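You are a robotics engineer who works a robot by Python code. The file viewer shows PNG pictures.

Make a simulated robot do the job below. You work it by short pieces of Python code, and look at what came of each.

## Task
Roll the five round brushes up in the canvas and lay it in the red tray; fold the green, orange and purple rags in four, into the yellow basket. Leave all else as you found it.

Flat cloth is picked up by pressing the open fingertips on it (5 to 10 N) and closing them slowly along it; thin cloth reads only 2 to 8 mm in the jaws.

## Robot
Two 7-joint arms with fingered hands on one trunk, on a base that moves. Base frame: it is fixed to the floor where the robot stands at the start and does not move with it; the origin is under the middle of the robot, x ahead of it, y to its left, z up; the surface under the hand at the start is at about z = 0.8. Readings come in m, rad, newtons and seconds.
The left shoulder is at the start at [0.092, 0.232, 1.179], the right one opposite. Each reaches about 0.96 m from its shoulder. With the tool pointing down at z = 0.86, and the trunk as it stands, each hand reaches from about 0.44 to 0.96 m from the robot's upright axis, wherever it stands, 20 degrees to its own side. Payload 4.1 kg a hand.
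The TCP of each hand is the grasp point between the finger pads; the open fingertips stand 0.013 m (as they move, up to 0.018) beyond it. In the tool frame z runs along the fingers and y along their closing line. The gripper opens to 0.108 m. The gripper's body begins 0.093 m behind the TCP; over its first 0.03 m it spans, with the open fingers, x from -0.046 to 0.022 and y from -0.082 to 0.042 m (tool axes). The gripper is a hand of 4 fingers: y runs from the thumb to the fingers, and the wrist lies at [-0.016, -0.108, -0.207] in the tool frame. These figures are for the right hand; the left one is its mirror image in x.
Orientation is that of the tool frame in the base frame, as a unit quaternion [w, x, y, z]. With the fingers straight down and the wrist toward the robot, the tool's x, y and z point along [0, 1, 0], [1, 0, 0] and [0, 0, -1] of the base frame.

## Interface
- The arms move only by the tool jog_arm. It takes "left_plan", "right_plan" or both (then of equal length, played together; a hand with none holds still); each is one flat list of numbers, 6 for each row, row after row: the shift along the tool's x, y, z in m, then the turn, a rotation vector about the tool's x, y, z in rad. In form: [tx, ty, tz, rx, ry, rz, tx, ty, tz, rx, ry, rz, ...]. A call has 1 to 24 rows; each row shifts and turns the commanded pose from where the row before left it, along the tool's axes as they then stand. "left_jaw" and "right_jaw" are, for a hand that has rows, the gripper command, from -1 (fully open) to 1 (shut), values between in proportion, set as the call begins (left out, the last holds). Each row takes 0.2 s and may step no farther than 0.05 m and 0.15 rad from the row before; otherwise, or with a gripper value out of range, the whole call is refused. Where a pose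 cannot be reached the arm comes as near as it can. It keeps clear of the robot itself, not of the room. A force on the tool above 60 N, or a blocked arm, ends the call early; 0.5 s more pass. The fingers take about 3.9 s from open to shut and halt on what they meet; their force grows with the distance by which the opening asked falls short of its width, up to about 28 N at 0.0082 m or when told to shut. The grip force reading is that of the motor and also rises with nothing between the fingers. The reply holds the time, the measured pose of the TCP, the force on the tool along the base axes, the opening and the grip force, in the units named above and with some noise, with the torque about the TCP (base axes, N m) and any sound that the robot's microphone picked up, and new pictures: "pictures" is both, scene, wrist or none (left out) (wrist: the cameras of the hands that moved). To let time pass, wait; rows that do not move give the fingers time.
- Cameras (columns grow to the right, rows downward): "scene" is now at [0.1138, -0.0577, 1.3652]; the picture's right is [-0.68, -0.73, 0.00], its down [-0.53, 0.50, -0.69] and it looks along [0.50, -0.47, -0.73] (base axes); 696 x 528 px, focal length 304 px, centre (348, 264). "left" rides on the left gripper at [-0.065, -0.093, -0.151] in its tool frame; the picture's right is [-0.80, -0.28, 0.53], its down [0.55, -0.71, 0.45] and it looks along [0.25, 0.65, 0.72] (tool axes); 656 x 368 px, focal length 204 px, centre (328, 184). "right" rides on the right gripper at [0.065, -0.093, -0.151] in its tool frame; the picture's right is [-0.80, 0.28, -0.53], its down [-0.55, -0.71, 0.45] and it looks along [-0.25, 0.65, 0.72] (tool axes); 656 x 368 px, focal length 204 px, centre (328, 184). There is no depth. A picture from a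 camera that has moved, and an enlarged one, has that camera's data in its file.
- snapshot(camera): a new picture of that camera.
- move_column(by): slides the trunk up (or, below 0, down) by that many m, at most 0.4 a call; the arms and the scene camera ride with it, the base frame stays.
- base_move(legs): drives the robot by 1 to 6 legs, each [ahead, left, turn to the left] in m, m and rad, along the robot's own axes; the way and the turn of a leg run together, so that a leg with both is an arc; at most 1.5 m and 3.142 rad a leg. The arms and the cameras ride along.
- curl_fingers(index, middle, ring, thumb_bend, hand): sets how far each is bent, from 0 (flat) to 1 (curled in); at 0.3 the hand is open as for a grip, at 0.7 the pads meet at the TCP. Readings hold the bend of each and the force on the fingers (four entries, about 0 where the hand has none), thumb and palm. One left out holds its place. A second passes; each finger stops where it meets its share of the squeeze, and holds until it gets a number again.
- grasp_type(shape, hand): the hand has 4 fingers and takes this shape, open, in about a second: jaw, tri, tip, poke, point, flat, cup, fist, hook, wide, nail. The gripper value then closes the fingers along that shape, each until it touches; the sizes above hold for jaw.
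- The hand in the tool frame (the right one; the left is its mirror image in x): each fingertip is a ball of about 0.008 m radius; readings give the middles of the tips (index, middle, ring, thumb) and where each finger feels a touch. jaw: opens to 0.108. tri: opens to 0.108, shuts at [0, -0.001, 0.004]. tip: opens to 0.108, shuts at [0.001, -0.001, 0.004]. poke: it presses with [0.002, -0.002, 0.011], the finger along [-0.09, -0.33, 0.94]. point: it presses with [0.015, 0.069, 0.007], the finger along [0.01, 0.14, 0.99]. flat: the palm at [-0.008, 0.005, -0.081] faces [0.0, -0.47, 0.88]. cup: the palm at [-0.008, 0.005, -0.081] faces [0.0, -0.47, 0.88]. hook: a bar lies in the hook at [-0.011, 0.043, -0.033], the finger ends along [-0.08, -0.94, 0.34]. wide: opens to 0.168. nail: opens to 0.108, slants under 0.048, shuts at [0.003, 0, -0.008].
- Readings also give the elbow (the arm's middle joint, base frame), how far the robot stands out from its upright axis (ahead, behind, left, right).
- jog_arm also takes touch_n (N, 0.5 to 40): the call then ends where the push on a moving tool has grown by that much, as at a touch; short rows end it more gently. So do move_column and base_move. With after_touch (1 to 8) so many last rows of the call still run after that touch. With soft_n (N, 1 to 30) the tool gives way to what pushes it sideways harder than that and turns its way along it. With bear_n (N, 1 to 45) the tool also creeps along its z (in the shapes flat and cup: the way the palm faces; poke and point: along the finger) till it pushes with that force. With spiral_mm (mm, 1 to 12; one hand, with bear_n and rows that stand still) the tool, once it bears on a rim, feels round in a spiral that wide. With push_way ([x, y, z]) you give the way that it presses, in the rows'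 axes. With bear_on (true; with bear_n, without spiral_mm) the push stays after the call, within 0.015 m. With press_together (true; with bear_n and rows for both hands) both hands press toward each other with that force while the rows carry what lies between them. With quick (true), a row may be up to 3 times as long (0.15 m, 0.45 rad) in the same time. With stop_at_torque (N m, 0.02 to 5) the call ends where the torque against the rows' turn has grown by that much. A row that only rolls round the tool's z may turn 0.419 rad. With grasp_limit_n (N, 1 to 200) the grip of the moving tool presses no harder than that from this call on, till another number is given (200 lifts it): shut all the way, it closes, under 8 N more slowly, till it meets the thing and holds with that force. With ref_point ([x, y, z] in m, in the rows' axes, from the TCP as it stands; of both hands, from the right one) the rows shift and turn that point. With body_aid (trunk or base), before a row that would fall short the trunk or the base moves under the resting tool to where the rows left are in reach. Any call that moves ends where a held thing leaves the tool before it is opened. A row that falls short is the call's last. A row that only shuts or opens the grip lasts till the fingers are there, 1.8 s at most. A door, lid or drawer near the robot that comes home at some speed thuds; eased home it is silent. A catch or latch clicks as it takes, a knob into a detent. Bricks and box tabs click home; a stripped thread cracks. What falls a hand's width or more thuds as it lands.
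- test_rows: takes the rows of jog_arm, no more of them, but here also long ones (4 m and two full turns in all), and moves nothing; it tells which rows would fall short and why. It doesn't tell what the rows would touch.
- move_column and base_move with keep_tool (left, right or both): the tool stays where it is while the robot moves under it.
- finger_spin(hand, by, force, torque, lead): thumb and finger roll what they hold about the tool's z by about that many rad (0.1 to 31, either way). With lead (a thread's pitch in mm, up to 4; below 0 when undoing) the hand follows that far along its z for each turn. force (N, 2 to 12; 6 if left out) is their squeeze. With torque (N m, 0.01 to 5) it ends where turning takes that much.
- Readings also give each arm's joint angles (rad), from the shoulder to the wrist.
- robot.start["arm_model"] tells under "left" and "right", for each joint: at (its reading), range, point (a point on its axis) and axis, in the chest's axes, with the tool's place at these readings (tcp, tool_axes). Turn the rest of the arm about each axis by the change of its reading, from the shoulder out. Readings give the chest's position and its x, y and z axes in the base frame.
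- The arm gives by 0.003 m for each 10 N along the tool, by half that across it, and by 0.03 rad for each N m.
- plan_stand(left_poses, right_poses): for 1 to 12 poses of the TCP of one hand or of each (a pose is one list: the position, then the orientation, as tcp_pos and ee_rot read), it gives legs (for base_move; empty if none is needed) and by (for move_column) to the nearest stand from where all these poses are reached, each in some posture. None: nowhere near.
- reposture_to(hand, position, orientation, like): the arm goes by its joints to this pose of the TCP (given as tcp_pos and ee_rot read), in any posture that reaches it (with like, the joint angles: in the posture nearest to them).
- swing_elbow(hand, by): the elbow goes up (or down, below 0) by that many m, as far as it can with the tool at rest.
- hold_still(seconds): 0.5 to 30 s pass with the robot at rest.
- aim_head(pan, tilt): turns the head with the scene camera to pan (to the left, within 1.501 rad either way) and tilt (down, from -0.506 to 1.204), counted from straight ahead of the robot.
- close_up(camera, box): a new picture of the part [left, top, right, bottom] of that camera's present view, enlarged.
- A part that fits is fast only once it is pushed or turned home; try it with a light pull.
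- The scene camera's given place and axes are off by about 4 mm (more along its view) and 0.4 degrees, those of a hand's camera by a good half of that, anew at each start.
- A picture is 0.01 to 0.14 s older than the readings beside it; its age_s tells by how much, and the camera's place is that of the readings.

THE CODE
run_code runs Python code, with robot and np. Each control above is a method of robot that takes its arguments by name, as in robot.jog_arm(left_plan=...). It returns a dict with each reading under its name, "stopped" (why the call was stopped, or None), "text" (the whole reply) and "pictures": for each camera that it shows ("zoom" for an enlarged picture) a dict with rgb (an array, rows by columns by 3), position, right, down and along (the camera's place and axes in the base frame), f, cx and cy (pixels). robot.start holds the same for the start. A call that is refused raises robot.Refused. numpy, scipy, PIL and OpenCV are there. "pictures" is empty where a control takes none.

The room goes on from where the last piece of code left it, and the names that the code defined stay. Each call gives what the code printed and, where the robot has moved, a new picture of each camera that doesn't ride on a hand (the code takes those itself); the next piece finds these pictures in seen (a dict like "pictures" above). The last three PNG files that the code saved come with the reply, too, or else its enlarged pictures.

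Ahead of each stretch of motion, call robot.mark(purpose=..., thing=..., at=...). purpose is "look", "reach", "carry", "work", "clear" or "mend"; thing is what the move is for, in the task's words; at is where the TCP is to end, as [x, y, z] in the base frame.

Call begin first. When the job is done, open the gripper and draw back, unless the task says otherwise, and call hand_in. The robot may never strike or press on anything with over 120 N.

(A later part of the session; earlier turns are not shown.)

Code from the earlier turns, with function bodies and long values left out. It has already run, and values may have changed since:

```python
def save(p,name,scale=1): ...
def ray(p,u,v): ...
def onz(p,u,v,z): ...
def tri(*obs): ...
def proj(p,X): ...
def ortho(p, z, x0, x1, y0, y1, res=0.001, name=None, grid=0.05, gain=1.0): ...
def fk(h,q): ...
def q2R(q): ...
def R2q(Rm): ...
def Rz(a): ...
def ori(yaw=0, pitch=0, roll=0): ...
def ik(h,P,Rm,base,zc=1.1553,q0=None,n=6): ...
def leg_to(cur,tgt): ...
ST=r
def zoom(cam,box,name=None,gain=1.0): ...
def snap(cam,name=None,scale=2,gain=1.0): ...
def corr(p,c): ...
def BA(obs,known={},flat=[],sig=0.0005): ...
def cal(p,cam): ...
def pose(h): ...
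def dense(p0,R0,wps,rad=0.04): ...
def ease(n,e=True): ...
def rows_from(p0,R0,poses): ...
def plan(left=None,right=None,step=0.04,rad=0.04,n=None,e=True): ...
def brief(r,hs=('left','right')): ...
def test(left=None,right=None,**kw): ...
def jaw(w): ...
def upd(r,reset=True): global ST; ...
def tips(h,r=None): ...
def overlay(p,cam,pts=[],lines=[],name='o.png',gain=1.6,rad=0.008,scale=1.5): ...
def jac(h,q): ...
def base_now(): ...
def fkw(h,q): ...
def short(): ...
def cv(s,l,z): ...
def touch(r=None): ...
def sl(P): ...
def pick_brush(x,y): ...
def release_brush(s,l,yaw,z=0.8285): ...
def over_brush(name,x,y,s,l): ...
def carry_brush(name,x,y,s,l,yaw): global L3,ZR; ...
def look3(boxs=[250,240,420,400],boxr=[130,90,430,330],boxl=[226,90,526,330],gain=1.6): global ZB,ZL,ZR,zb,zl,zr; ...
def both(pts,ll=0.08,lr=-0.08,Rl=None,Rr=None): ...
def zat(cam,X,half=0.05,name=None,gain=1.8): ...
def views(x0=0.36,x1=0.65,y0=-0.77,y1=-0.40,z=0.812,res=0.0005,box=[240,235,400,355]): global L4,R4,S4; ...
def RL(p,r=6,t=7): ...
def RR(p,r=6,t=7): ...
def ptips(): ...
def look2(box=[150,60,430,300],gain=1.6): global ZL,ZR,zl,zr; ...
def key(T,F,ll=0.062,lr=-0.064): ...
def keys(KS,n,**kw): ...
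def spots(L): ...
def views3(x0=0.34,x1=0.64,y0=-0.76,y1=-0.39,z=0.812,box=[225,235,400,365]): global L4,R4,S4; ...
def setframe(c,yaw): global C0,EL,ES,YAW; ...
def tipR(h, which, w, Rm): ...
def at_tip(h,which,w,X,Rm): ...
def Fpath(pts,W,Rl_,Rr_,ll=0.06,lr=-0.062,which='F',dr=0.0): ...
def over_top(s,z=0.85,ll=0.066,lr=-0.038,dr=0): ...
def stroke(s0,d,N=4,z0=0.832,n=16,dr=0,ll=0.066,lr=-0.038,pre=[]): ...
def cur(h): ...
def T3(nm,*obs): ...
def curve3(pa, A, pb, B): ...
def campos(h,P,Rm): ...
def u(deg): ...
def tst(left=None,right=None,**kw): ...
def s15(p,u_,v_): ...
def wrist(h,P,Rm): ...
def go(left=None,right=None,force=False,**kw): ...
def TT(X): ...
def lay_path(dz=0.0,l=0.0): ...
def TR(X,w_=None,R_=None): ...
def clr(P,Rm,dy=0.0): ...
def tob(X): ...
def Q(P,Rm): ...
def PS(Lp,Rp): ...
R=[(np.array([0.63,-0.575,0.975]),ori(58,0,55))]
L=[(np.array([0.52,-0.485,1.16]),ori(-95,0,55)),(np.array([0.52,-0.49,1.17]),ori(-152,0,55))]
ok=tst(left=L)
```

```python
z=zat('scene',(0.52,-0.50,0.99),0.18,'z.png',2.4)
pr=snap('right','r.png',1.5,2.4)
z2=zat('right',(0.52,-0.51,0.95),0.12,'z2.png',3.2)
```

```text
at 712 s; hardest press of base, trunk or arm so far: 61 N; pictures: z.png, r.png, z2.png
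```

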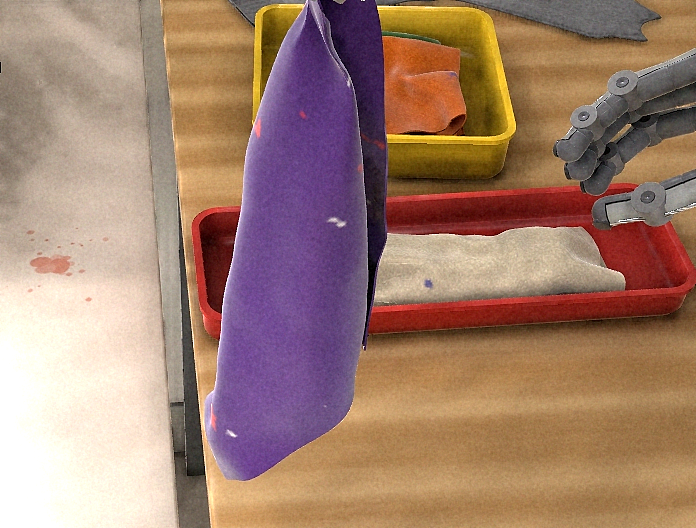

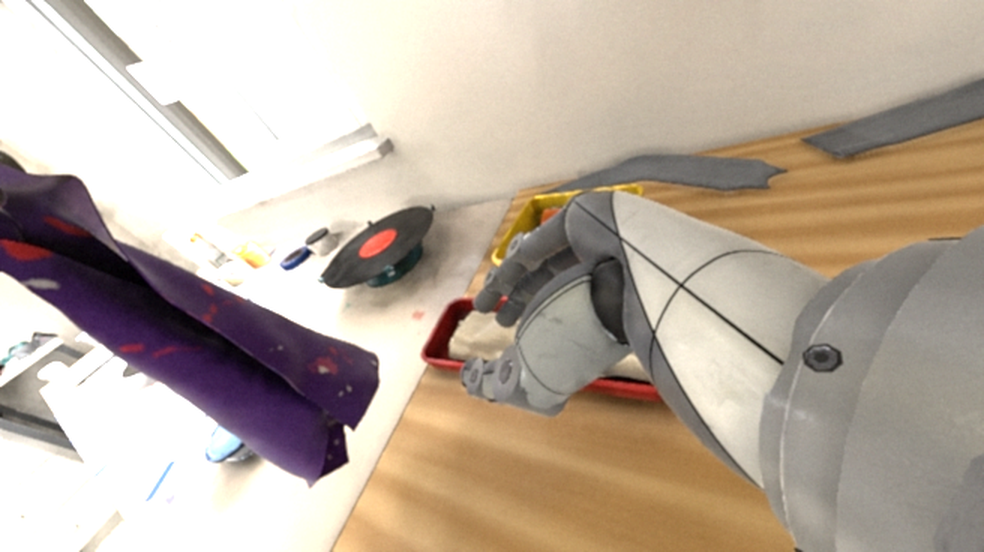

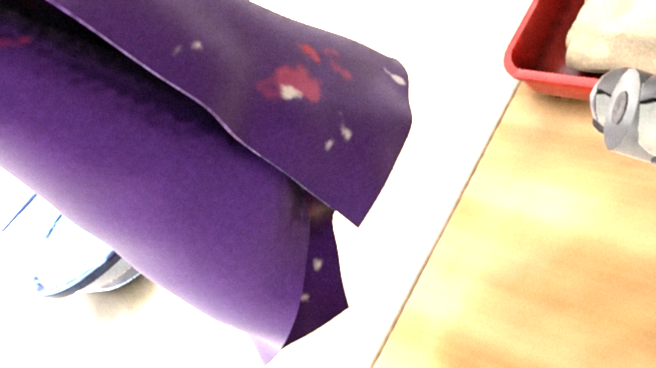

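```python
zc=zat('scene',(0.52,-0.52,0.96),0.06,'z.png',2.6)
C=T3('C',(z,365,349),(z2,358,226))
eR=[(50,0),(120,48),(205,105),(232,137),(290,180),(358,226)]
curve3(z,[(370,315),(377,272),(386,240),(386,180),(384,110)],z2,eR)
print([np.round(onz(z2,411,120,zz),3).tolist() for zz in (0.92,0.93,0.94)])
for yaw,rol in [(-150,55),(-165,55),(-140,60)]:
    Rm=ori(yaw,0,rol)
    print(yaw,rol)
    tst(left=[(np.array([0.495,-0.50,1.07]),Rm),(np.array([0.452,-0.498,1.042]),Rm),(np.array([0.56,-0.499,0.95]),Rm),(np.array([0.65,-0.49,0.897]),Rm),(np.array([0.52,-0.49,0.87]),Rm),(np.array([0.45,-0.49,0.83]),Rm)])
```

```text
C [ 0.5132 -0.512   0.9299] sl (0.5132, -0.512) err [0.0004, 0.0004]
(370, 315) (0.5141, -0.5125) 0.9563 [0.0001, 0.0001]
(377, 272) (0.5155, -0.5134) 0.9874 [0.0001, 0.0001]
(386, 240) (0.5181, -0.5166) 1.0075 [0.0001, 0.0001]
(386, 180) (0.5202, -0.5129) 1.0463 [0.0001, 0.0001]
(384, 110) (0.5274, -0.5127) 1.0697 [0.0107, 0.0107]
[[0.561, -0.496, 0.92], [0.556, -0.508, 0.93], [0.552, -0.52, 0.94]]
-150 55
17 rows: left hand would fall short: row 12, 13, 14, 15, 16 (row 12: joint 5, 7 at its end (1 is at the shoulder); short by 0.032 m and 0.017 rad; another posture of the arm reaches the last pose; with body_aid the robot looks for a place from which the rows are in reach)
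left fingertips at the last pose, as now bent (base frame): [[0.447, -0.49, 0.82], [0.454, -0.499, 0.835], [0.457, -0.505, 0.852], [0.457, -0.49, 0.827]]
-165 55
17 rows: left hand would fall short: row 6, 8, 11, 12, 13, 14, 15, 17 (row 6: joint 5, 7 at its end (1 is at the shoulder); short by 0.021 m and 0.017 rad; another posture of the arm reaches the last pose; with body_aid the robot looks for a place from which the rows are in reach)
left fingertips at the last pose, as now bent (base frame): [[0.448, -0.489, 0.82], [0.452, -0.5, 0.835], [0.453, -0.507, 0.852], [0.458, -0.492, 0.827]]
-140 60
17 rows: left hand would fall short: row 8, 11, 13, 14, 15, 16 (row 8: joint 5, 7 at its end (1 is at the shoulder); short by 0.04 m and 0.017 rad; another posture of the arm reaches the last pose; with body_aid the robot looks for a place from which the rows are in reach)
left fingertips at the last pose, as now bent (base frame): [[0.448, -0.491, 0.819], [0.455, -0.498, 0.835], [0.459, -0.503, 0.853], [0.457, -0.489, 0.827]]
at 713 s; hardest press of base, trunk or arm so far: 61 N; pictures: scene, z.png
```

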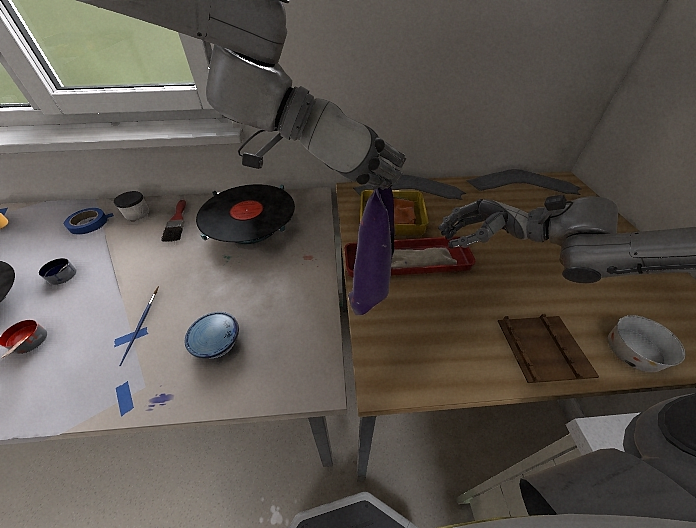

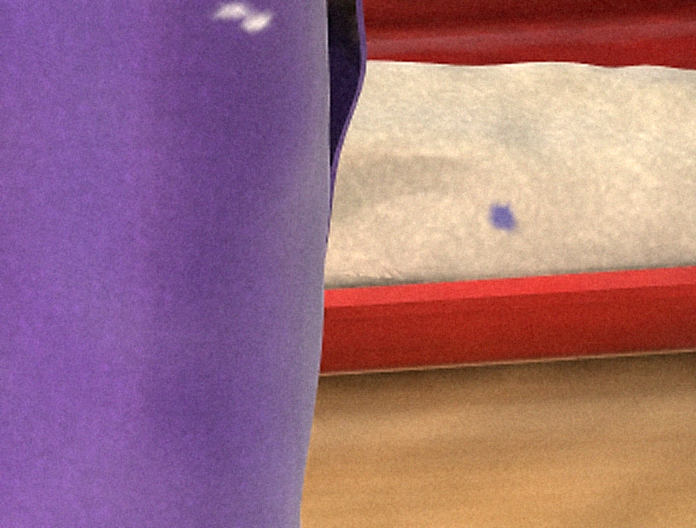

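```python
L=[(np.array([0.53,-0.49,1.19]),ori(-90,0,55))]
R=[(np.array([0.555,-0.585,0.992]),ori(4,0,65))]
ok=tst(left=L,right=R)
if ok:
    robot.mark(purpose='reach',thing='purple rag',at=[0.555,-0.585,0.992])
    r=go(left=L,right=R,rw=0.022,n=16)
```

```text
10 rows: ok
left p [0.5296, -0.4904, 1.1905] F [-0.5, 0.1, 0.2] w 0.0 g 15.0 ff [0.1, 0.0, 0.0, 0.0, 0.0, 0.0] q [ 2.33  0.54 -1.73  1.88 -2.24  0.58 -2.61] el [0.304, -0.109, 1.51]
right p [0.5554, -0.5849, 0.9913] F [-3.0, -1.9, 0.3] w 0.0245 g 0.1 ff [0.0, 0.0, 0.0, 0.0, 0.0, 0.1] q [ 0.66  1.61 -1.22  2.15  1.08  0.2   1.49] el [0.205, -0.948, 1.234]
  > left joints allow a turn about the tool's z of: [0.175, -1.92]
  > right joints allow a turn about the tool's z of: [2.967, -6.283]
  > hardest press of base, trunk or arm so far: 61 N
  > stops so far: 1
at 716 s; hardest press of base, trunk or arm so far: 61 N; pictures: scene
```

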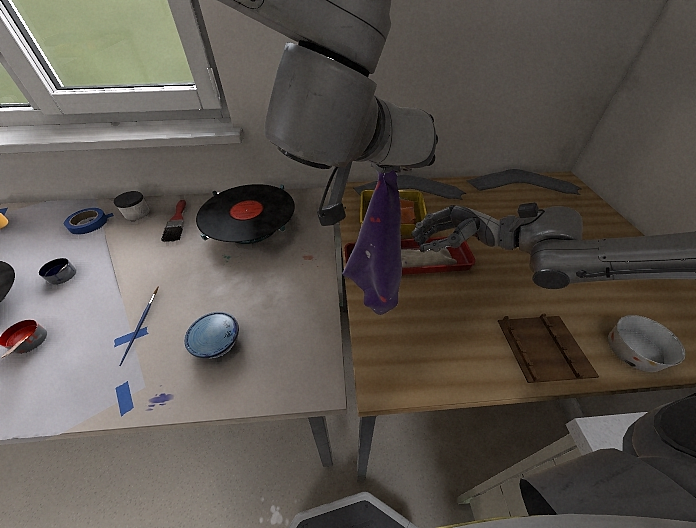

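```python
z=zat('scene',(0.545,-0.52,0.98),0.08,'z.png',2.4)
z2=zat('right',(0.545,-0.51,0.97),0.07,'z2.png',2.6)
z3=zat('left',(0.545,-0.52,0.98),0.09,'z3.png',2.4)
```

```text
at 718 s; hardest press of base, trunk or arm so far: 61 N; pictures: z.png, z2.png, z3.png
```

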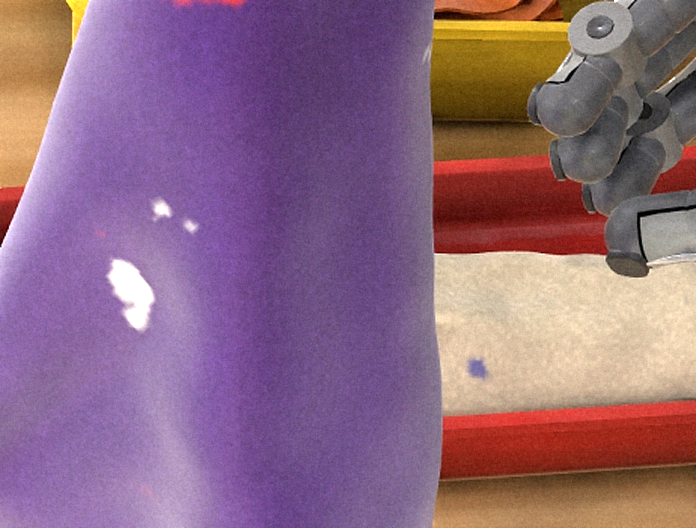

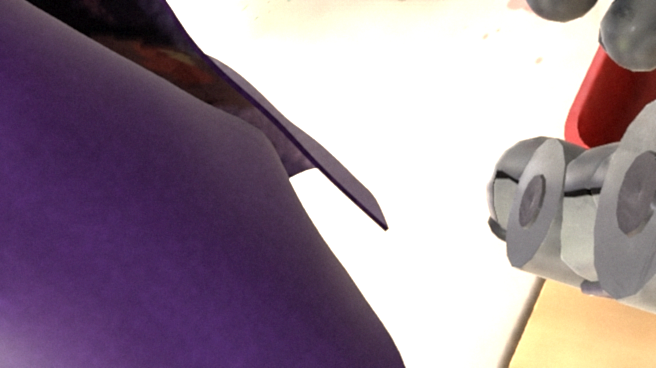

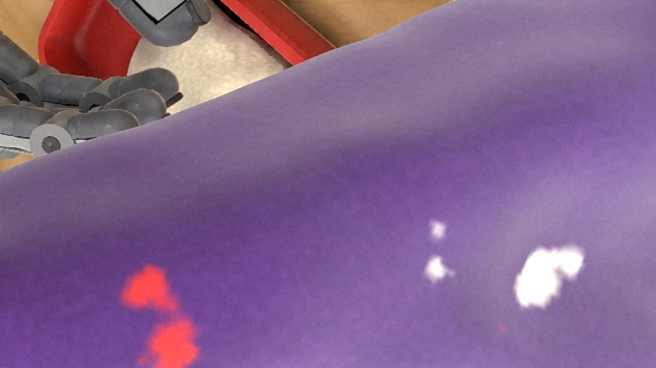

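```python
C1=onz(z2,387,229,0.9515); print(C1, onz(z2,375,198,0.9515), onz(z2,290,177,0.9515))
zA=z2
RC=ori(8,0,65)
Pm=np.array([C1[0]+0.004,C1[1]-0.035,0.985])
robot.mark(purpose='reach',thing='purple rag',at=Pm.tolist())
r=go(right=[(Pm,RC)],n=5)
z2=zat('right',C1+[0,0,0.015],0.05,'z2.png',2.4)
z=zat('scene',(0.545,-0.52,0.98),0.08,'z.png',2.4)
```

```text
[ 0.5454 -0.5111  0.9515] [ 0.5526 -0.5024  0.9515] [ 0.5564 -0.4686  0.9515]
right p [0.5495, -0.5463, 0.984] F [-3.4, -2.1, 0.2] w 0.0245 g 0.1 ff [0.1, 0.1, 0.0, 0.0, 0.0, 0.1] q [ 0.68  1.54 -1.23  2.15  1.04  0.15  1.49] el [0.224, -0.941, 1.214]
  > right joints allow a turn about the tool's z of: [2.967, -6.283]
  > hardest press of base, trunk or arm so far: 61 N
  > stops so far: 1
at 720 s; hardest press of base, trunk or arm so far: 61 N; pictures: scene, z2.png, z.png
```

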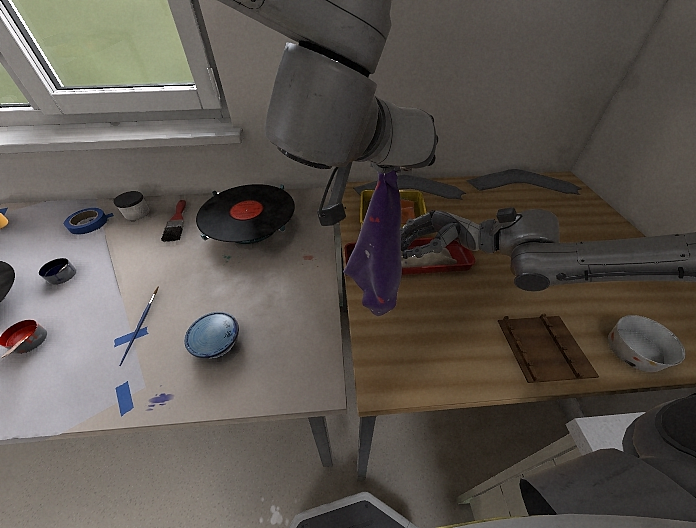

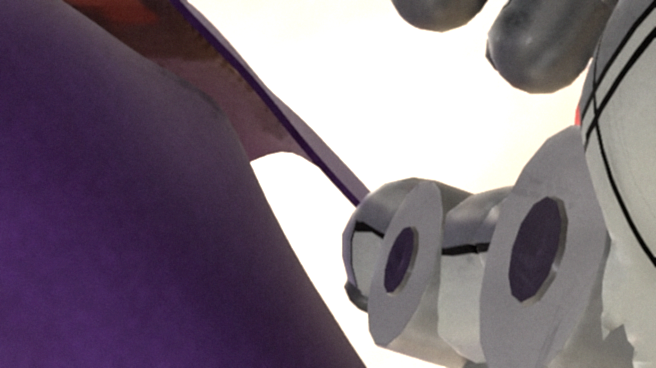

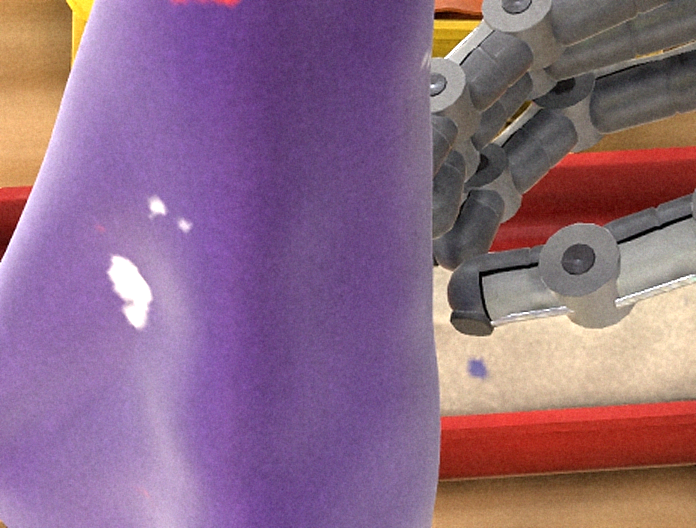

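```python
RC=ori(2,0,65)
PC=np.array([0.5525,-0.4995,0.9715])
robot.mark(purpose='reach',thing='purple rag',at=PC.tolist())
r=go(right=[(np.array([0.5475,-0.516,0.976]),RC),(PC,RC)],n=7)
z2=zat('right',C1+[0,0.005,0.015],0.05,'z2.png',2.4)
```

```text
right p [0.5521, -0.4992, 0.9705] F [-4.3, -0.3, 0.7] w 0.0246 g 0.1 ff [0.0, 0.0, 0.0, 0.1, 0.0, 0.0] q [ 0.2   1.15 -0.53  2.22  0.88 -0.36  1.47] el [0.185, -0.916, 1.05]
  > right joints allow a turn about the tool's z of: [2.967, -5.934]
  > hardest press of base, trunk or arm so far: 61 N
  > stops so far: 1
at 722 s; hardest press of base, trunk or arm so far: 61 N; pictures: scene, z2.png
```

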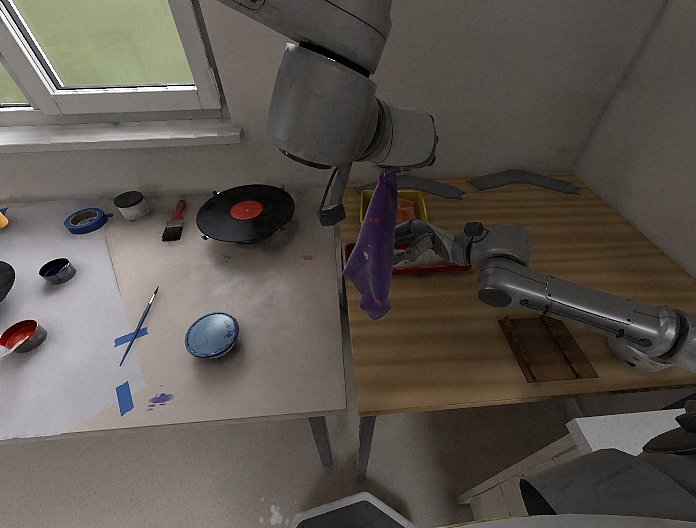

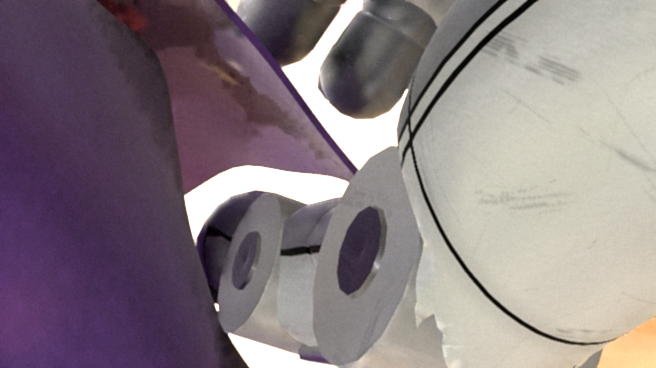

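```python
p,Rm=pose('right')
print(proj(z2,p+Rm@np.array([0,-0.004,0.004])))
def onplane(pic,uu,vv,P0,nrm):
    o,dv=ray(pic,uu,vv) if isinstance(ray(pic,uu,vv),tuple) else (pic['position'],ray(pic,uu,vv))
    t=np.dot(P0-o,nrm)/np.dot(dv,nrm);return o+t*dv
for off in (-0.004,0.0,0.004):
    P0=p+Rm[:,1]*off
    print(off,[np.round(Rm.T@(onplane(z2,a,b,P0,Rm[:,1])-p),4).tolist() for a,b in [(225,0),(290,90),(356,172),(345,179),(245,166),(185,190)]])
print([np.round(onz(z2,a,b,0.9515),4).tolist() for a,b in [(362,180),(300,172),(245,166)]])
```

```text
[273.4431 163.5025]
-0.004 [[0.0268, -0.004, -0.0259], [0.0097, -0.004, -0.016], [-0.0089, -0.004, -0.0067], [-0.0091, -0.004, -0.0033], [0.0023, -0.004, 0.0093], [0.0042, -0.004, 0.0269]]
0.0 [[0.0251, -0.0, -0.0203], [0.0072, -0.0, -0.01], [-0.0121, 0.0, -0.0002], [-0.0124, 0.0, 0.0033], [-0.0005, -0.0, 0.0165], [0.0015, 0.0, 0.0349]]
0.004 [[0.0235, 0.004, -0.0147], [0.0048, 0.004, -0.0039], [-0.0154, 0.004, 0.0063], [-0.0157, 0.004, 0.01], [-0.0032, 0.004, 0.0237], [-0.0011, 0.004, 0.0429]]
[[0.5562, -0.4998, 0.9515], [0.558, -0.4863, 0.9515], [0.5595, -0.4733, 0.9515]]
at 722 s; hardest press of base, trunk or arm so far: 61 N; pictures: none, as the robot has not moved
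```

```python
RC=ori(10,0,62)
PC=np.array([0.562,-0.486,0.972])
ok=tst(right=[(PC,RC)])
robot.mark(purpose='reach',thing='purple rag',at=PC.tolist())
r=go(right=[(np.array([0.560,-0.497,0.972]),RC),(PC,RC)],rw=0.018,n=6,still=2)
z2=zat('right',PC+[0,0.0,-0.005],0.05,'z2.png',2.4)
p,Rm=pose('right')
print(proj(z2,p+Rm@np.array([0,-0.004,0.004])))
```

```text
2 rows: ok
right p [0.562, -0.4859, 0.971] F [-2.6, -0.9, 0.8] w 0.0176 g 0.1 ff [0.1, 0.1, 0.0, 0.0, 0.0, 0.0] q [ 0.46  1.28 -0.79  2.16  1.2  -0.25  1.25] el [0.237, -0.921, 1.116]
  > right joints allow a turn about the tool's z of: [2.967, 0.0]
  > hardest press of base, trunk or arm so far: 61 N
  > stops so far: 1
[295.7532 203.2647]
at 725 s; hardest press of base, trunk or arm so far: 61 N; pictures: scene, z2.png
```

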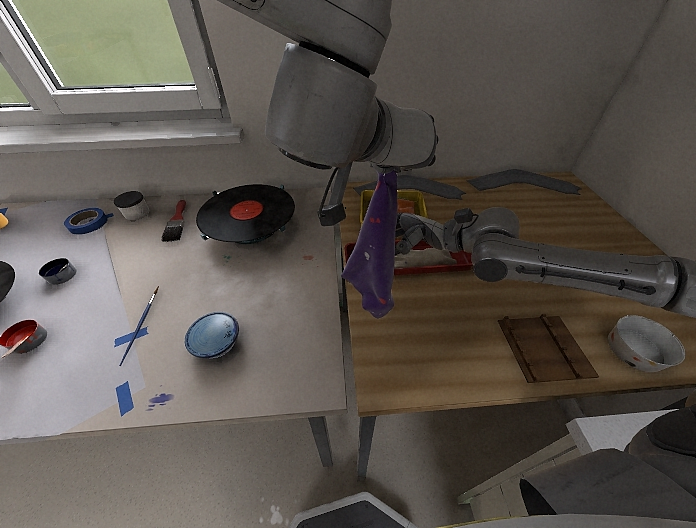

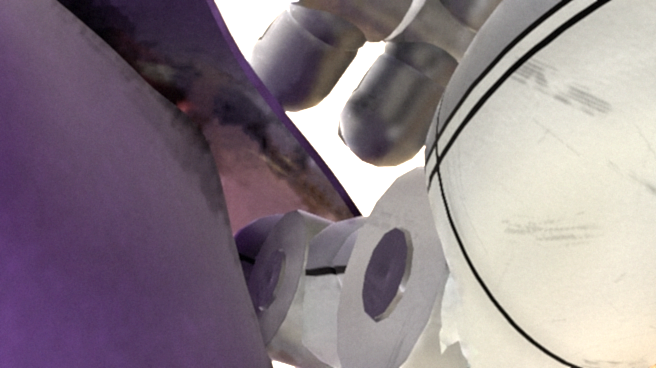

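```python
for off in (-0.012,-0.008,-0.004,0.0):
    P0=p+Rm[:,1]*off
    print(off,[np.round(Rm.T@(onplane(z2,a,b,P0,Rm[:,1])-p),4).tolist() for a,b in [(213,0),(285,110),(360,213)]])
print(ST['right_fingertips'])
z3=zat('left',PC+[0,0.0,0.0],0.09,'z3.png',2.4)
z=zat('scene',PC+[0,0.0,0.0],0.07,'z.png',2.4)
```

```text
-0.012 [[0.036, -0.012, -0.0392], [0.0189, -0.012, -0.028], [-0.0008, -0.012, -0.0166]]
-0.008 [[0.0346, -0.008, -0.0337], [0.0166, -0.008, -0.022], [-0.004, -0.008, -0.0099]]
-0.004 [[0.0332, -0.004, -0.0282], [0.0144, -0.004, -0.0159], [-0.0072, -0.004, -0.0033]]
0.0 [[0.0318, 0.0, -0.0227], [0.0121, -0.0, -0.0099], [-0.0104, -0.0, 0.0033]]
[[0.0096, 0.016, 0.0044], [-0.01, 0.0167, 0.0031], [-0.0278, 0.0171, 0.0017], [0.0005, -0.0171, 0.0025]]
at 725 s; hardest press of base, trunk or arm so far: 61 N; pictures: z3.png, z.png
```

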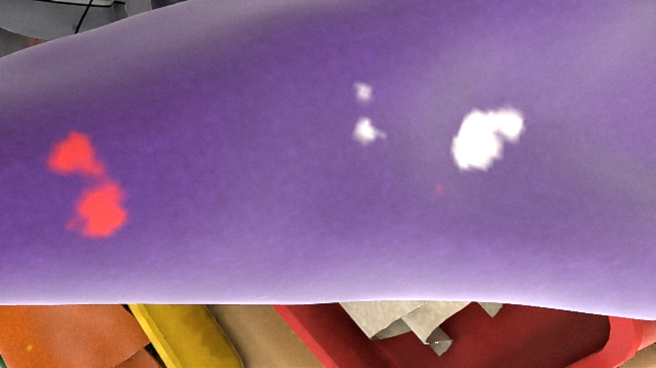

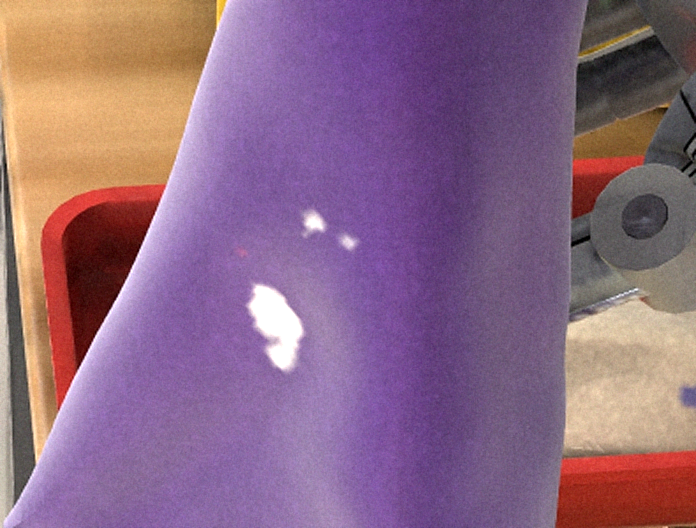

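```python
robot.mark(purpose='work',thing='purple rag',at=(p+Rm[:,2]*0.005).tolist())
r=upd(robot.jog_arm(right_plan=[0.0005,0,0.003,0,0,0]*2+[0]*6*5,right_jaw=1,grasp_limit_n=15))
brief(r,['right'])
z2=zat('right',PC+[0,0.0,-0.005],0.05,'z2.png',2.4)
```

```text
right p [0.5615, -0.4802, 0.9691] F [-3.3, -1.5, 0.7] w 0.0 g 15.0 ff [0.0, 0.0, 0.0, 0.0, 0.1, 0.0] q [ 0.45  1.25 -0.77  2.16  1.15 -0.27  1.27] el [0.236, -0.917, 1.106]
  > right joints allow a turn about the tool's z of: [2.967, 0.0]
  > hardest press of base, trunk or arm so far: 61 N
  > stops so far: 1
at 727 s; hardest press of base, trunk or arm so far: 61 N; pictures: scene, z2.png
```

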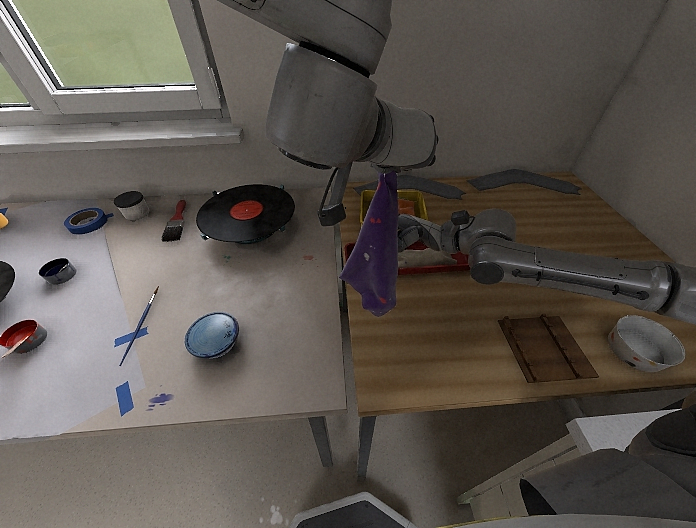

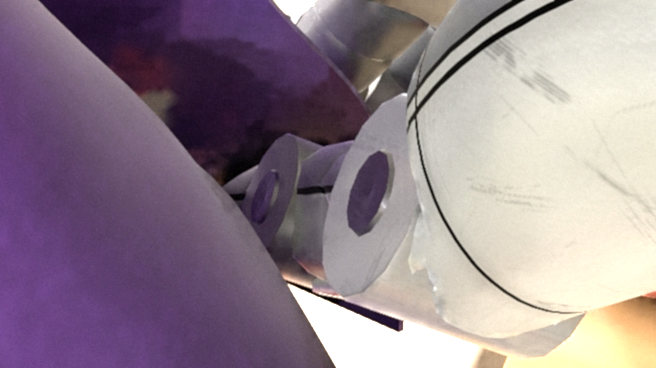

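```python
L=[(np.array([0.53,-0.47,1.13]),ori(-105,0,55)),(np.array([0.535,-0.47,1.06]),ori(-120,0,55)),(np.array([0.54,-0.515,0.995]),ori(-125,0,55))]
R=[(np.array([0.56,-0.56,1.0]),ori(8,-3,55)),(np.array([0.555,-0.645,1.08]),ori(4,-10,32)),(np.array([0.55,-0.625,1.16]),ori(0,-15,8))]
PSs,n=plan(L,R,n=22)
print(np.round([np.linalg.norm(a[0]-b[0]) for a,b in zip(PSs['left'],PSs['right'])],3))
ok=tst(left=L,right=R)
if ok:
    robot.mark(purpose='mend',thing='purple rag',at=[0.55,-0.625,1.16])
    r=go(left=L,right=R,n=22)
```

```text
[0.215 0.202 0.19  0.18  0.171 0.163 0.157 0.152 0.15  0.151 0.155 0.159 0.164 0.166 0.168 0.169 0.17  0.173 0.179 0.187 0.194 0.199]
10 rows: ok
left p [0.54, -0.5167, 0.998] F [0.9, -4.9, 13.3] w 0.0 g 15.5 ff [0.0, 0.1, 0.0, 0.0, 0.0, 0.1] q [ 1.81  0.46 -1.74  1.73 -2.8   0.05 -2.83] el [0.399, -0.071, 1.33]
right p [0.5486, -0.6242, 1.1561] F [-0.6, 4.8, -10.2] w 0.0 g 15.2 ff [0.0, 0.0, 0.0, 0.0, 0.0, 0.0] q [ 1.16  1.53 -0.74  2.19  1.6  -1.48  1.16] el [0.268, -0.912, 1.293]
  > left joints allow a turn about the tool's z of: [0.698, -1.047]
  > right joints allow a turn about the tool's z of: [2.618, -2.443]
  > hardest press of base, trunk or arm so far: 61 N
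  > stops so far: 1
at 734 s; hardest press of base, trunk or arm so far: 61 N; pictures: scene
```

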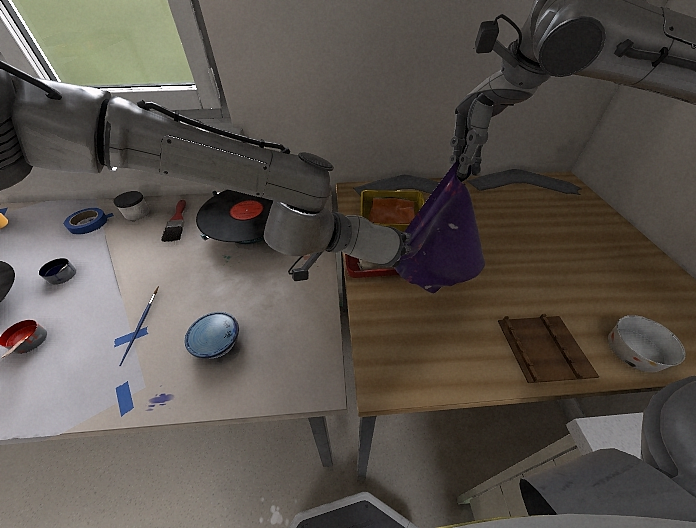

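```python
z=zat('scene',(0.545,-0.59,1.0),0.18,'z.png',2.4)
pr=snap('right','r.png',1.5,1.8)
pl=snap('left','l.png',1.5,1.8)
```

```text
at 737 s; hardest press of base, trunk or arm so far: 61 N; pictures: z.png, r.png, l.png
```

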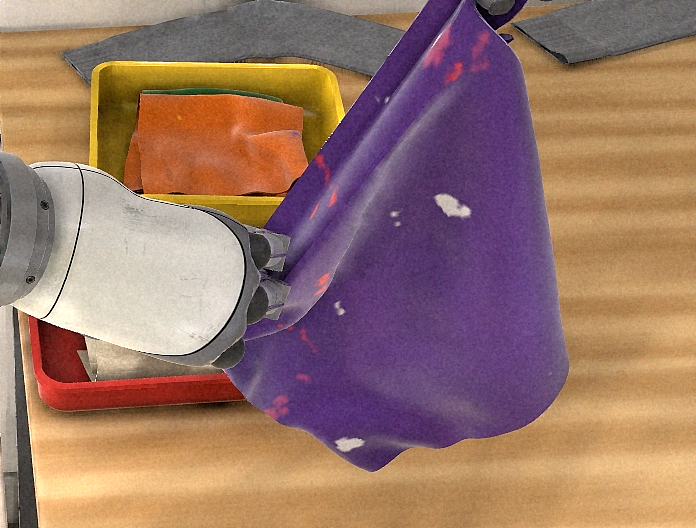

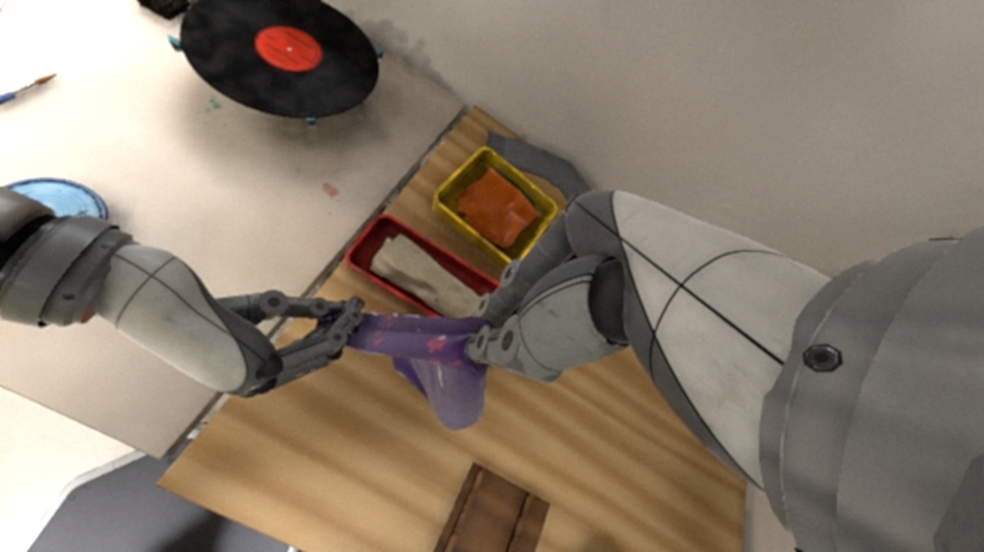

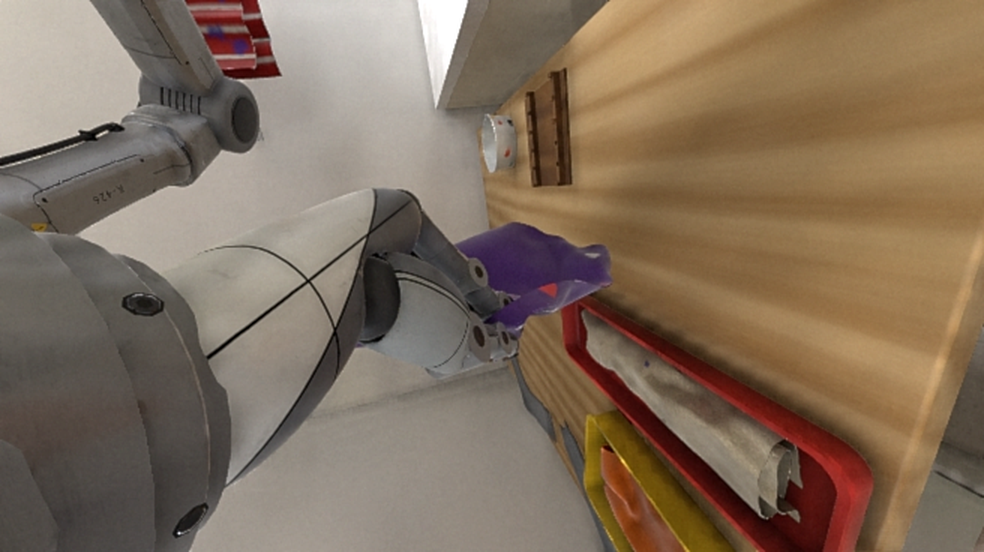

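```python
p,Rm=pose('left')
L0=[(p+np.array([0.0,-0.006,0.008]),Rm)]
L=[(np.array([0.53,-0.485,1.0]),ori(-105,0,42)),(np.array([0.53,-0.475,0.995]),ori(-55,15,-5)),(np.array([0.54,-0.495,0.985]),ori(-8,0,-56))]
ok=tst(left=L0+L)
if ok:
    robot.mark(purpose='mend',thing='purple rag',at=[0.54,-0.495,0.985])
    r=go(left=L0,lw=0.026,n=4,quiet=True)
    r=go(left=L,n=22)
```

```text
22 rows: ok
left p [0.54, -0.4943, 0.9854] F [1.9, -0.6, 1.2] w 0.0266 g 0.0 ff [0.0, 0.0, 0.0, 0.1, 0.0, 0.0] q [ 1.18  0.54 -1.18  1.71 -2.33  0.55 -1.43] el [0.37, 0.023, 1.117]
  > left joints allow a turn about the tool's z of: [2.793, -6.283]
  > hardest press of base, trunk or arm so far: 61 N
  > stops so far: 1
at 743 s; hardest press of base, trunk or arm so far: 61 N; pictures: scene
```

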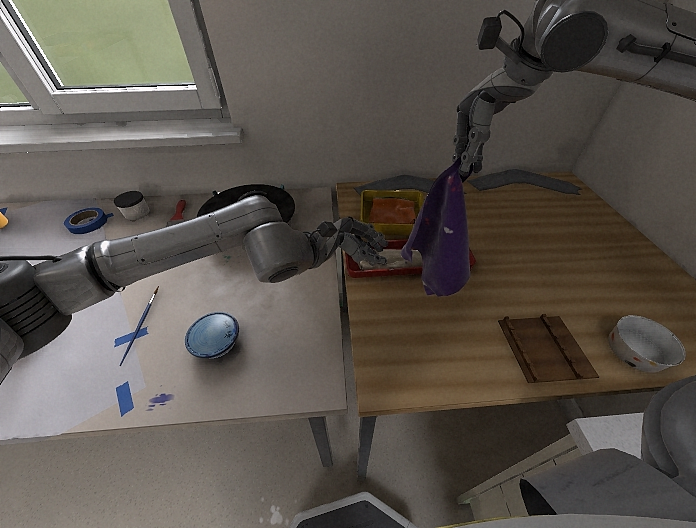

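```python
z=zat('scene',(0.545,-0.60,1.0),0.18,'z.png',2.4)
z2=zat('right',(0.545,-0.59,1.0),0.12,'z2.png',2.2)
z3=zat('left',(0.55,-0.60,0.97),0.12,'z3.png',2.4)
```

```text
at 745 s; hardest press of base, trunk or arm so far: 61 N; pictures: z.png, z2.png, z3.png
```

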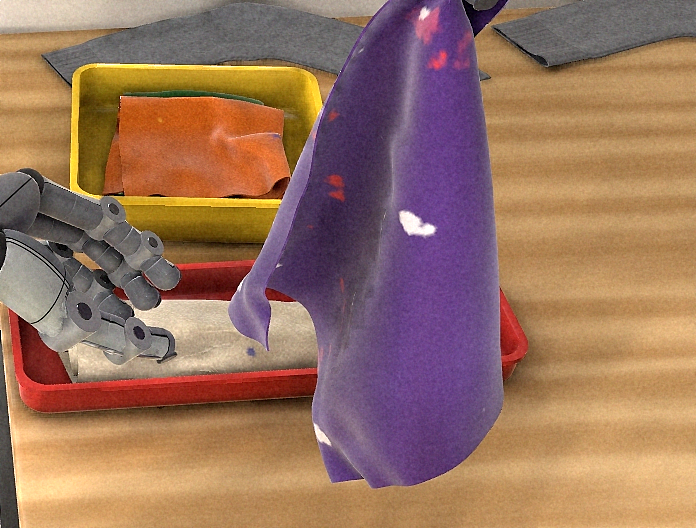

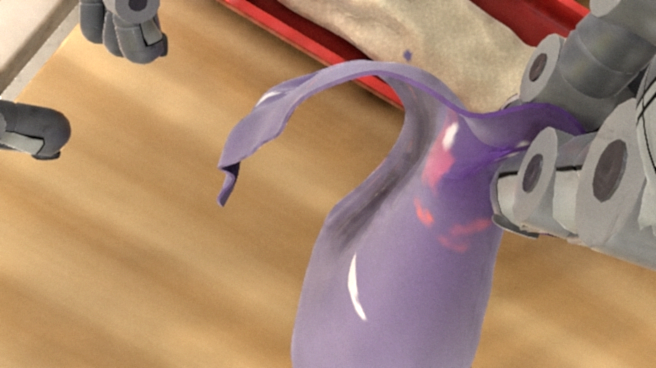

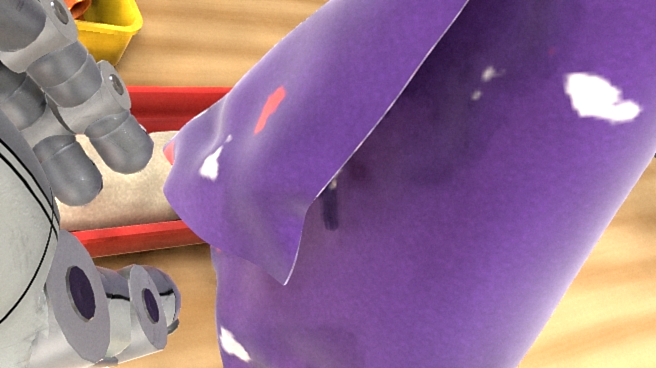

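```python
A=T3('A',(z,268,350),(z3,286,284),(z2,222,207))
e1=[(286,284),(298,255),(306,210),(330,180),(380,122),(440,40),(465,0)]
curve3(z,[(269,325),(267,292),(280,255),(305,185)],z3,e1)
e2=[(286,284),(250,265),(210,242),(185,222),(166,198),(166,175)]
curve3(z,[(255,341),(240,332),(229,315)],z3,e2)
T3('white',(z,240,287),(z3,211,166),(z2,270,96))
for yaw in (-55,-70):
    print(tst(right=[(np.array([0.56,-0.635,1.16]),ori(yaw,-15,8))]))
```

```text
A [ 0.5231 -0.5571  0.9648] sl (0.5231, -0.5571) err [0.0023, 0.0026, 0.0018]
(269, 325) (0.5246, -0.553) 0.9834 [0.0001, 0.0001]
(267, 292) (0.529, -0.5504) 1.0029 [0.0001, 0.0001]
(280, 255) (0.5313, -0.5543) 1.025 [0.0001, 0.0001]
(305, 185) (0.5397, -0.5635) 1.061 [0.0001, 0.0001]
(255, 341) (0.5577, -0.5614) 0.9374 [0.0, 0.0]
(240, 332) (0.5598, -0.5525) 0.9437 [0.0, 0.0]
(229, 315) (0.5716, -0.5491) 0.9461 [0.0, 0.0]
white [ 0.568  -0.5525  0.9693] sl (0.568, -0.5525) err [0.0014, 0.0027, 0.0016]
9 rows: ok
True
11 rows: ok
True
at 746 s; hardest press of base, trunk or arm so far: 61 N; pictures: scene
```

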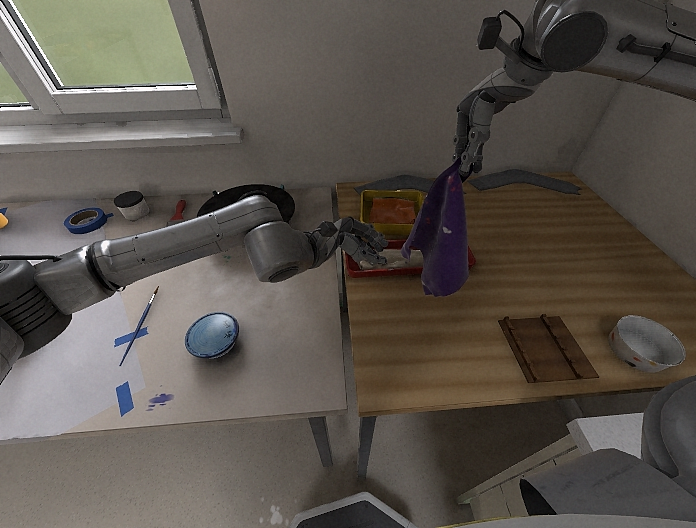

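```python
R=[(np.array([0.525,-0.625,1.16]),ori(-75,-15,8))]
L=[(np.array([0.570,-0.515,1.005]),ori(2,0,-58))]
ok=tst(left=L,right=R)
print(campos('right',*R[0]),campos('left',*L[0]))
if ok:
    robot.mark(purpose='reach',thing='purple rag',at=[0.570,-0.515,1.005])
    r=go(left=L,right=R,lw=0.028,n=16)
```

```text
12 rows: ok
[ 0.5542 -0.5667  1.3372] [ 0.4738 -0.4247  1.1401]
left p [0.5695, -0.5158, 1.0047] F [1.5, 0.5, 1.9] w 0.0276 g 0.0 ff [0.0, 0.0, 0.0, 0.1, 0.1, 0.1] q [ 1.14  0.43 -1.05  1.7  -2.53  0.75 -1.26] el [0.372, -0.009, 1.093]
right p [0.5251, -0.625, 1.16] F [-0.8, -0.8, -1.0] w 0.0 g 15.2 ff [0.1, 0.0, 0.0, 0.1, 0.0, 0.1] q [ 1.54  1.48 -1.11  2.33  1.67 -1.88  2.64] el [0.294, -0.883, 1.342]
  > left joints allow a turn about the tool's z of: [2.967, -5.585]
  > right joints allow a turn about the tool's z of: [0.349, -5.411]
  > hardest press of base, trunk or arm so far: 61 N
  > stops so far: 1
at 750 s; hardest press of base, trunk or arm so far: 61 N; pictures: scene
```

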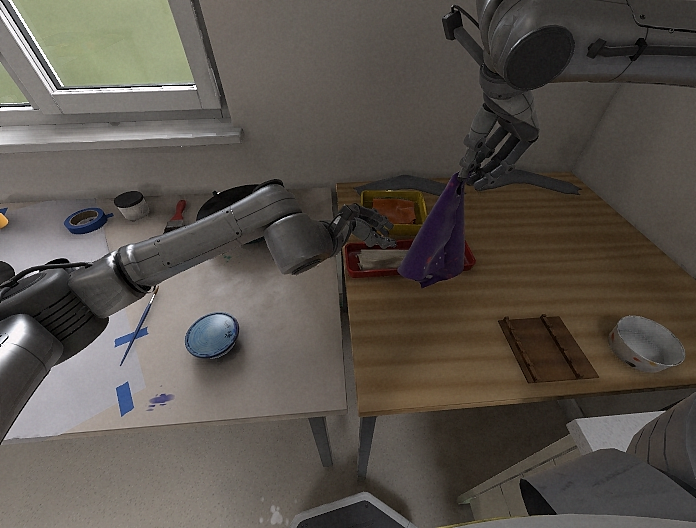

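```python
z=zat('scene',(0.58,-0.58,0.985),0.08,'z.png',2.4)
z2=zat('right',(0.58,-0.58,0.985),0.08,'z2.png',2.2)
z3=zat('left',(0.58,-0.59,0.98),0.07,'z3.png',2.4)
```

```text
at 751 s; hardest press of base, trunk or arm so far: 61 N; pictures: z.png, z2.png, z3.png
```

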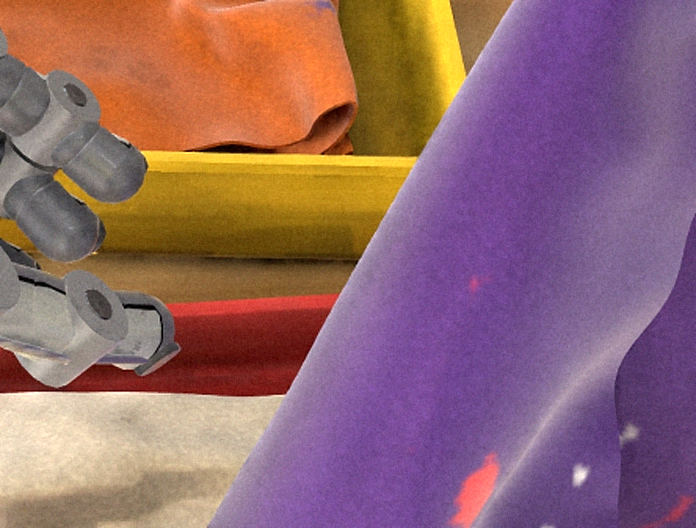

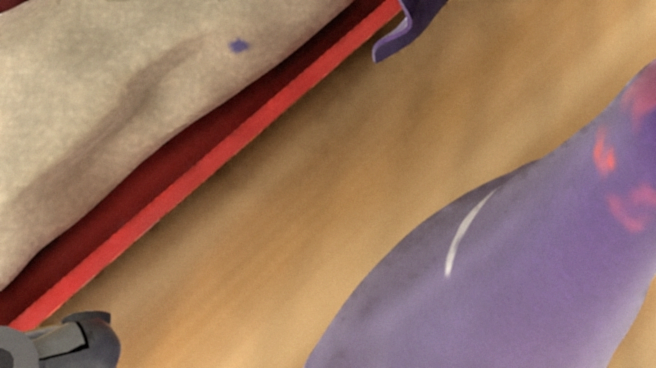

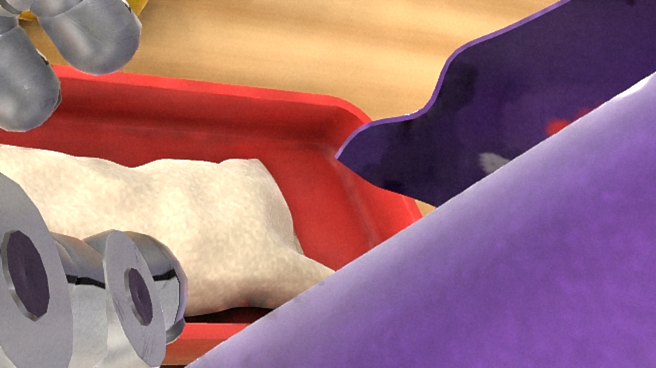

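```python
print(T3('A',(z2,374,61),(z3,336,158)))
z2=zat('right',(0.595,-0.62,0.985),0.08,'z2.png',2.2)
z3=zat('left',(0.59,-0.62,0.98),0.07,'z3.png',2.6)
z=zat('scene',(0.55,-0.60,0.985),0.14,'z.png',2.4)
```

```text
A [ 0.5975 -0.6106  0.9661] sl (0.5975, -0.6106) err [0.0004, 0.0004]
[ 0.5975 -0.6106  0.9661]
at 751 s; hardest press of base, trunk or arm so far: 61 N; pictures: z2.png, z3.png, z.png
```

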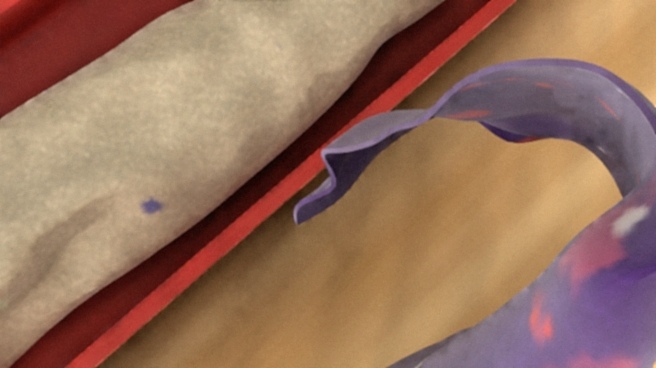

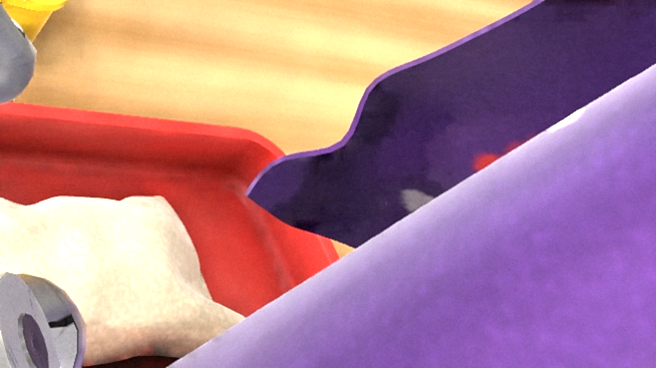

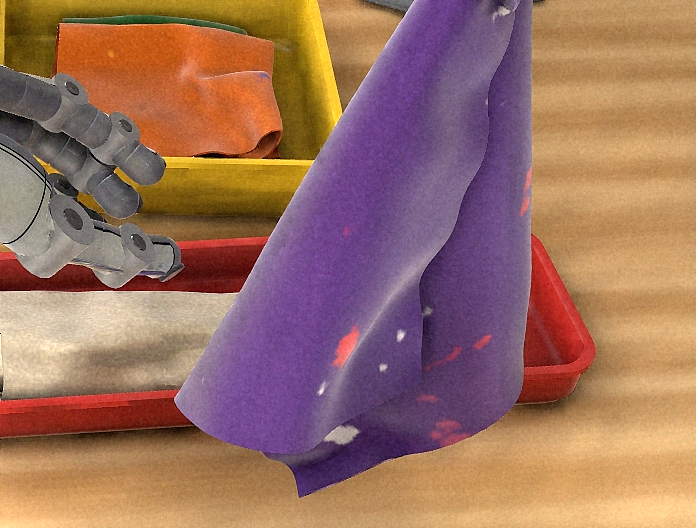

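```python
A=T3('A',(z2,297,223),(z3,247,194))
e1=[(297,223),(296,207),(310,195),(329,180),(326,165),(322,150),(345,130),(375,114),(425,110)]
curve3(z3,[(265,172),(285,157),(320,152),(345,140),(362,100),(378,77),(450,45)],z2,e1)
e2=[(297,223),(320,212),(345,195),(365,168),(390,143),(425,122),(470,120),(500,138)]
curve3(z3,[(270,213),(295,228),(325,238),(352,246)],z2,e2)
print('lobe',[np.round(onz(z,175,400,zz),3).tolist() for zz in (0.90,0.92)],[np.round(onz(z2,420,350,zz),3).tolist() for zz in (0.97,1.02)])
```

```text
A [ 0.5972 -0.6104  0.9667] sl (0.5972, -0.6104) err [0.0006, 0.0006]
(265, 172) (0.5992, -0.6125) 0.9724 [0.0003, 0.0003]
(285, 157) (0.5978, -0.6115) 0.9801 [0.0, 0.0]
(320, 152) (0.5969, -0.6184) 0.9836 [0.0, 0.0]
(345, 140) (0.6032, -0.6322) 0.9804 [0.0, 0.0]
(362, 100) (0.5947, -0.613) 1.0037 [0.0, 0.0]
(378, 77) (0.5938, -0.6101) 1.0118 [0.0, 0.0]
(450, 45) (0.5974, -0.6267) 1.0191 [0.0, 0.0]
(270, 213) (0.5948, -0.6173) 0.9637 [0.0, 0.0]
(295, 228) (0.5948, -0.6289) 0.958 [0.0, 0.0]
(325, 238) (0.5962, -0.644) 0.9517 [0.0, 0.0]
(352, 246) (0.5942, -0.6519) 0.9513 [0.0, 0.0]
lobe [[0.564, -0.541, 0.9], [0.546, -0.534, 0.92]] [[0.552, -0.607, 0.97], [0.552, -0.602, 1.02]]
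at 751 s; hardest press of base, trunk or arm so far: 61 N; pictures: none, as the robot has not moved
```

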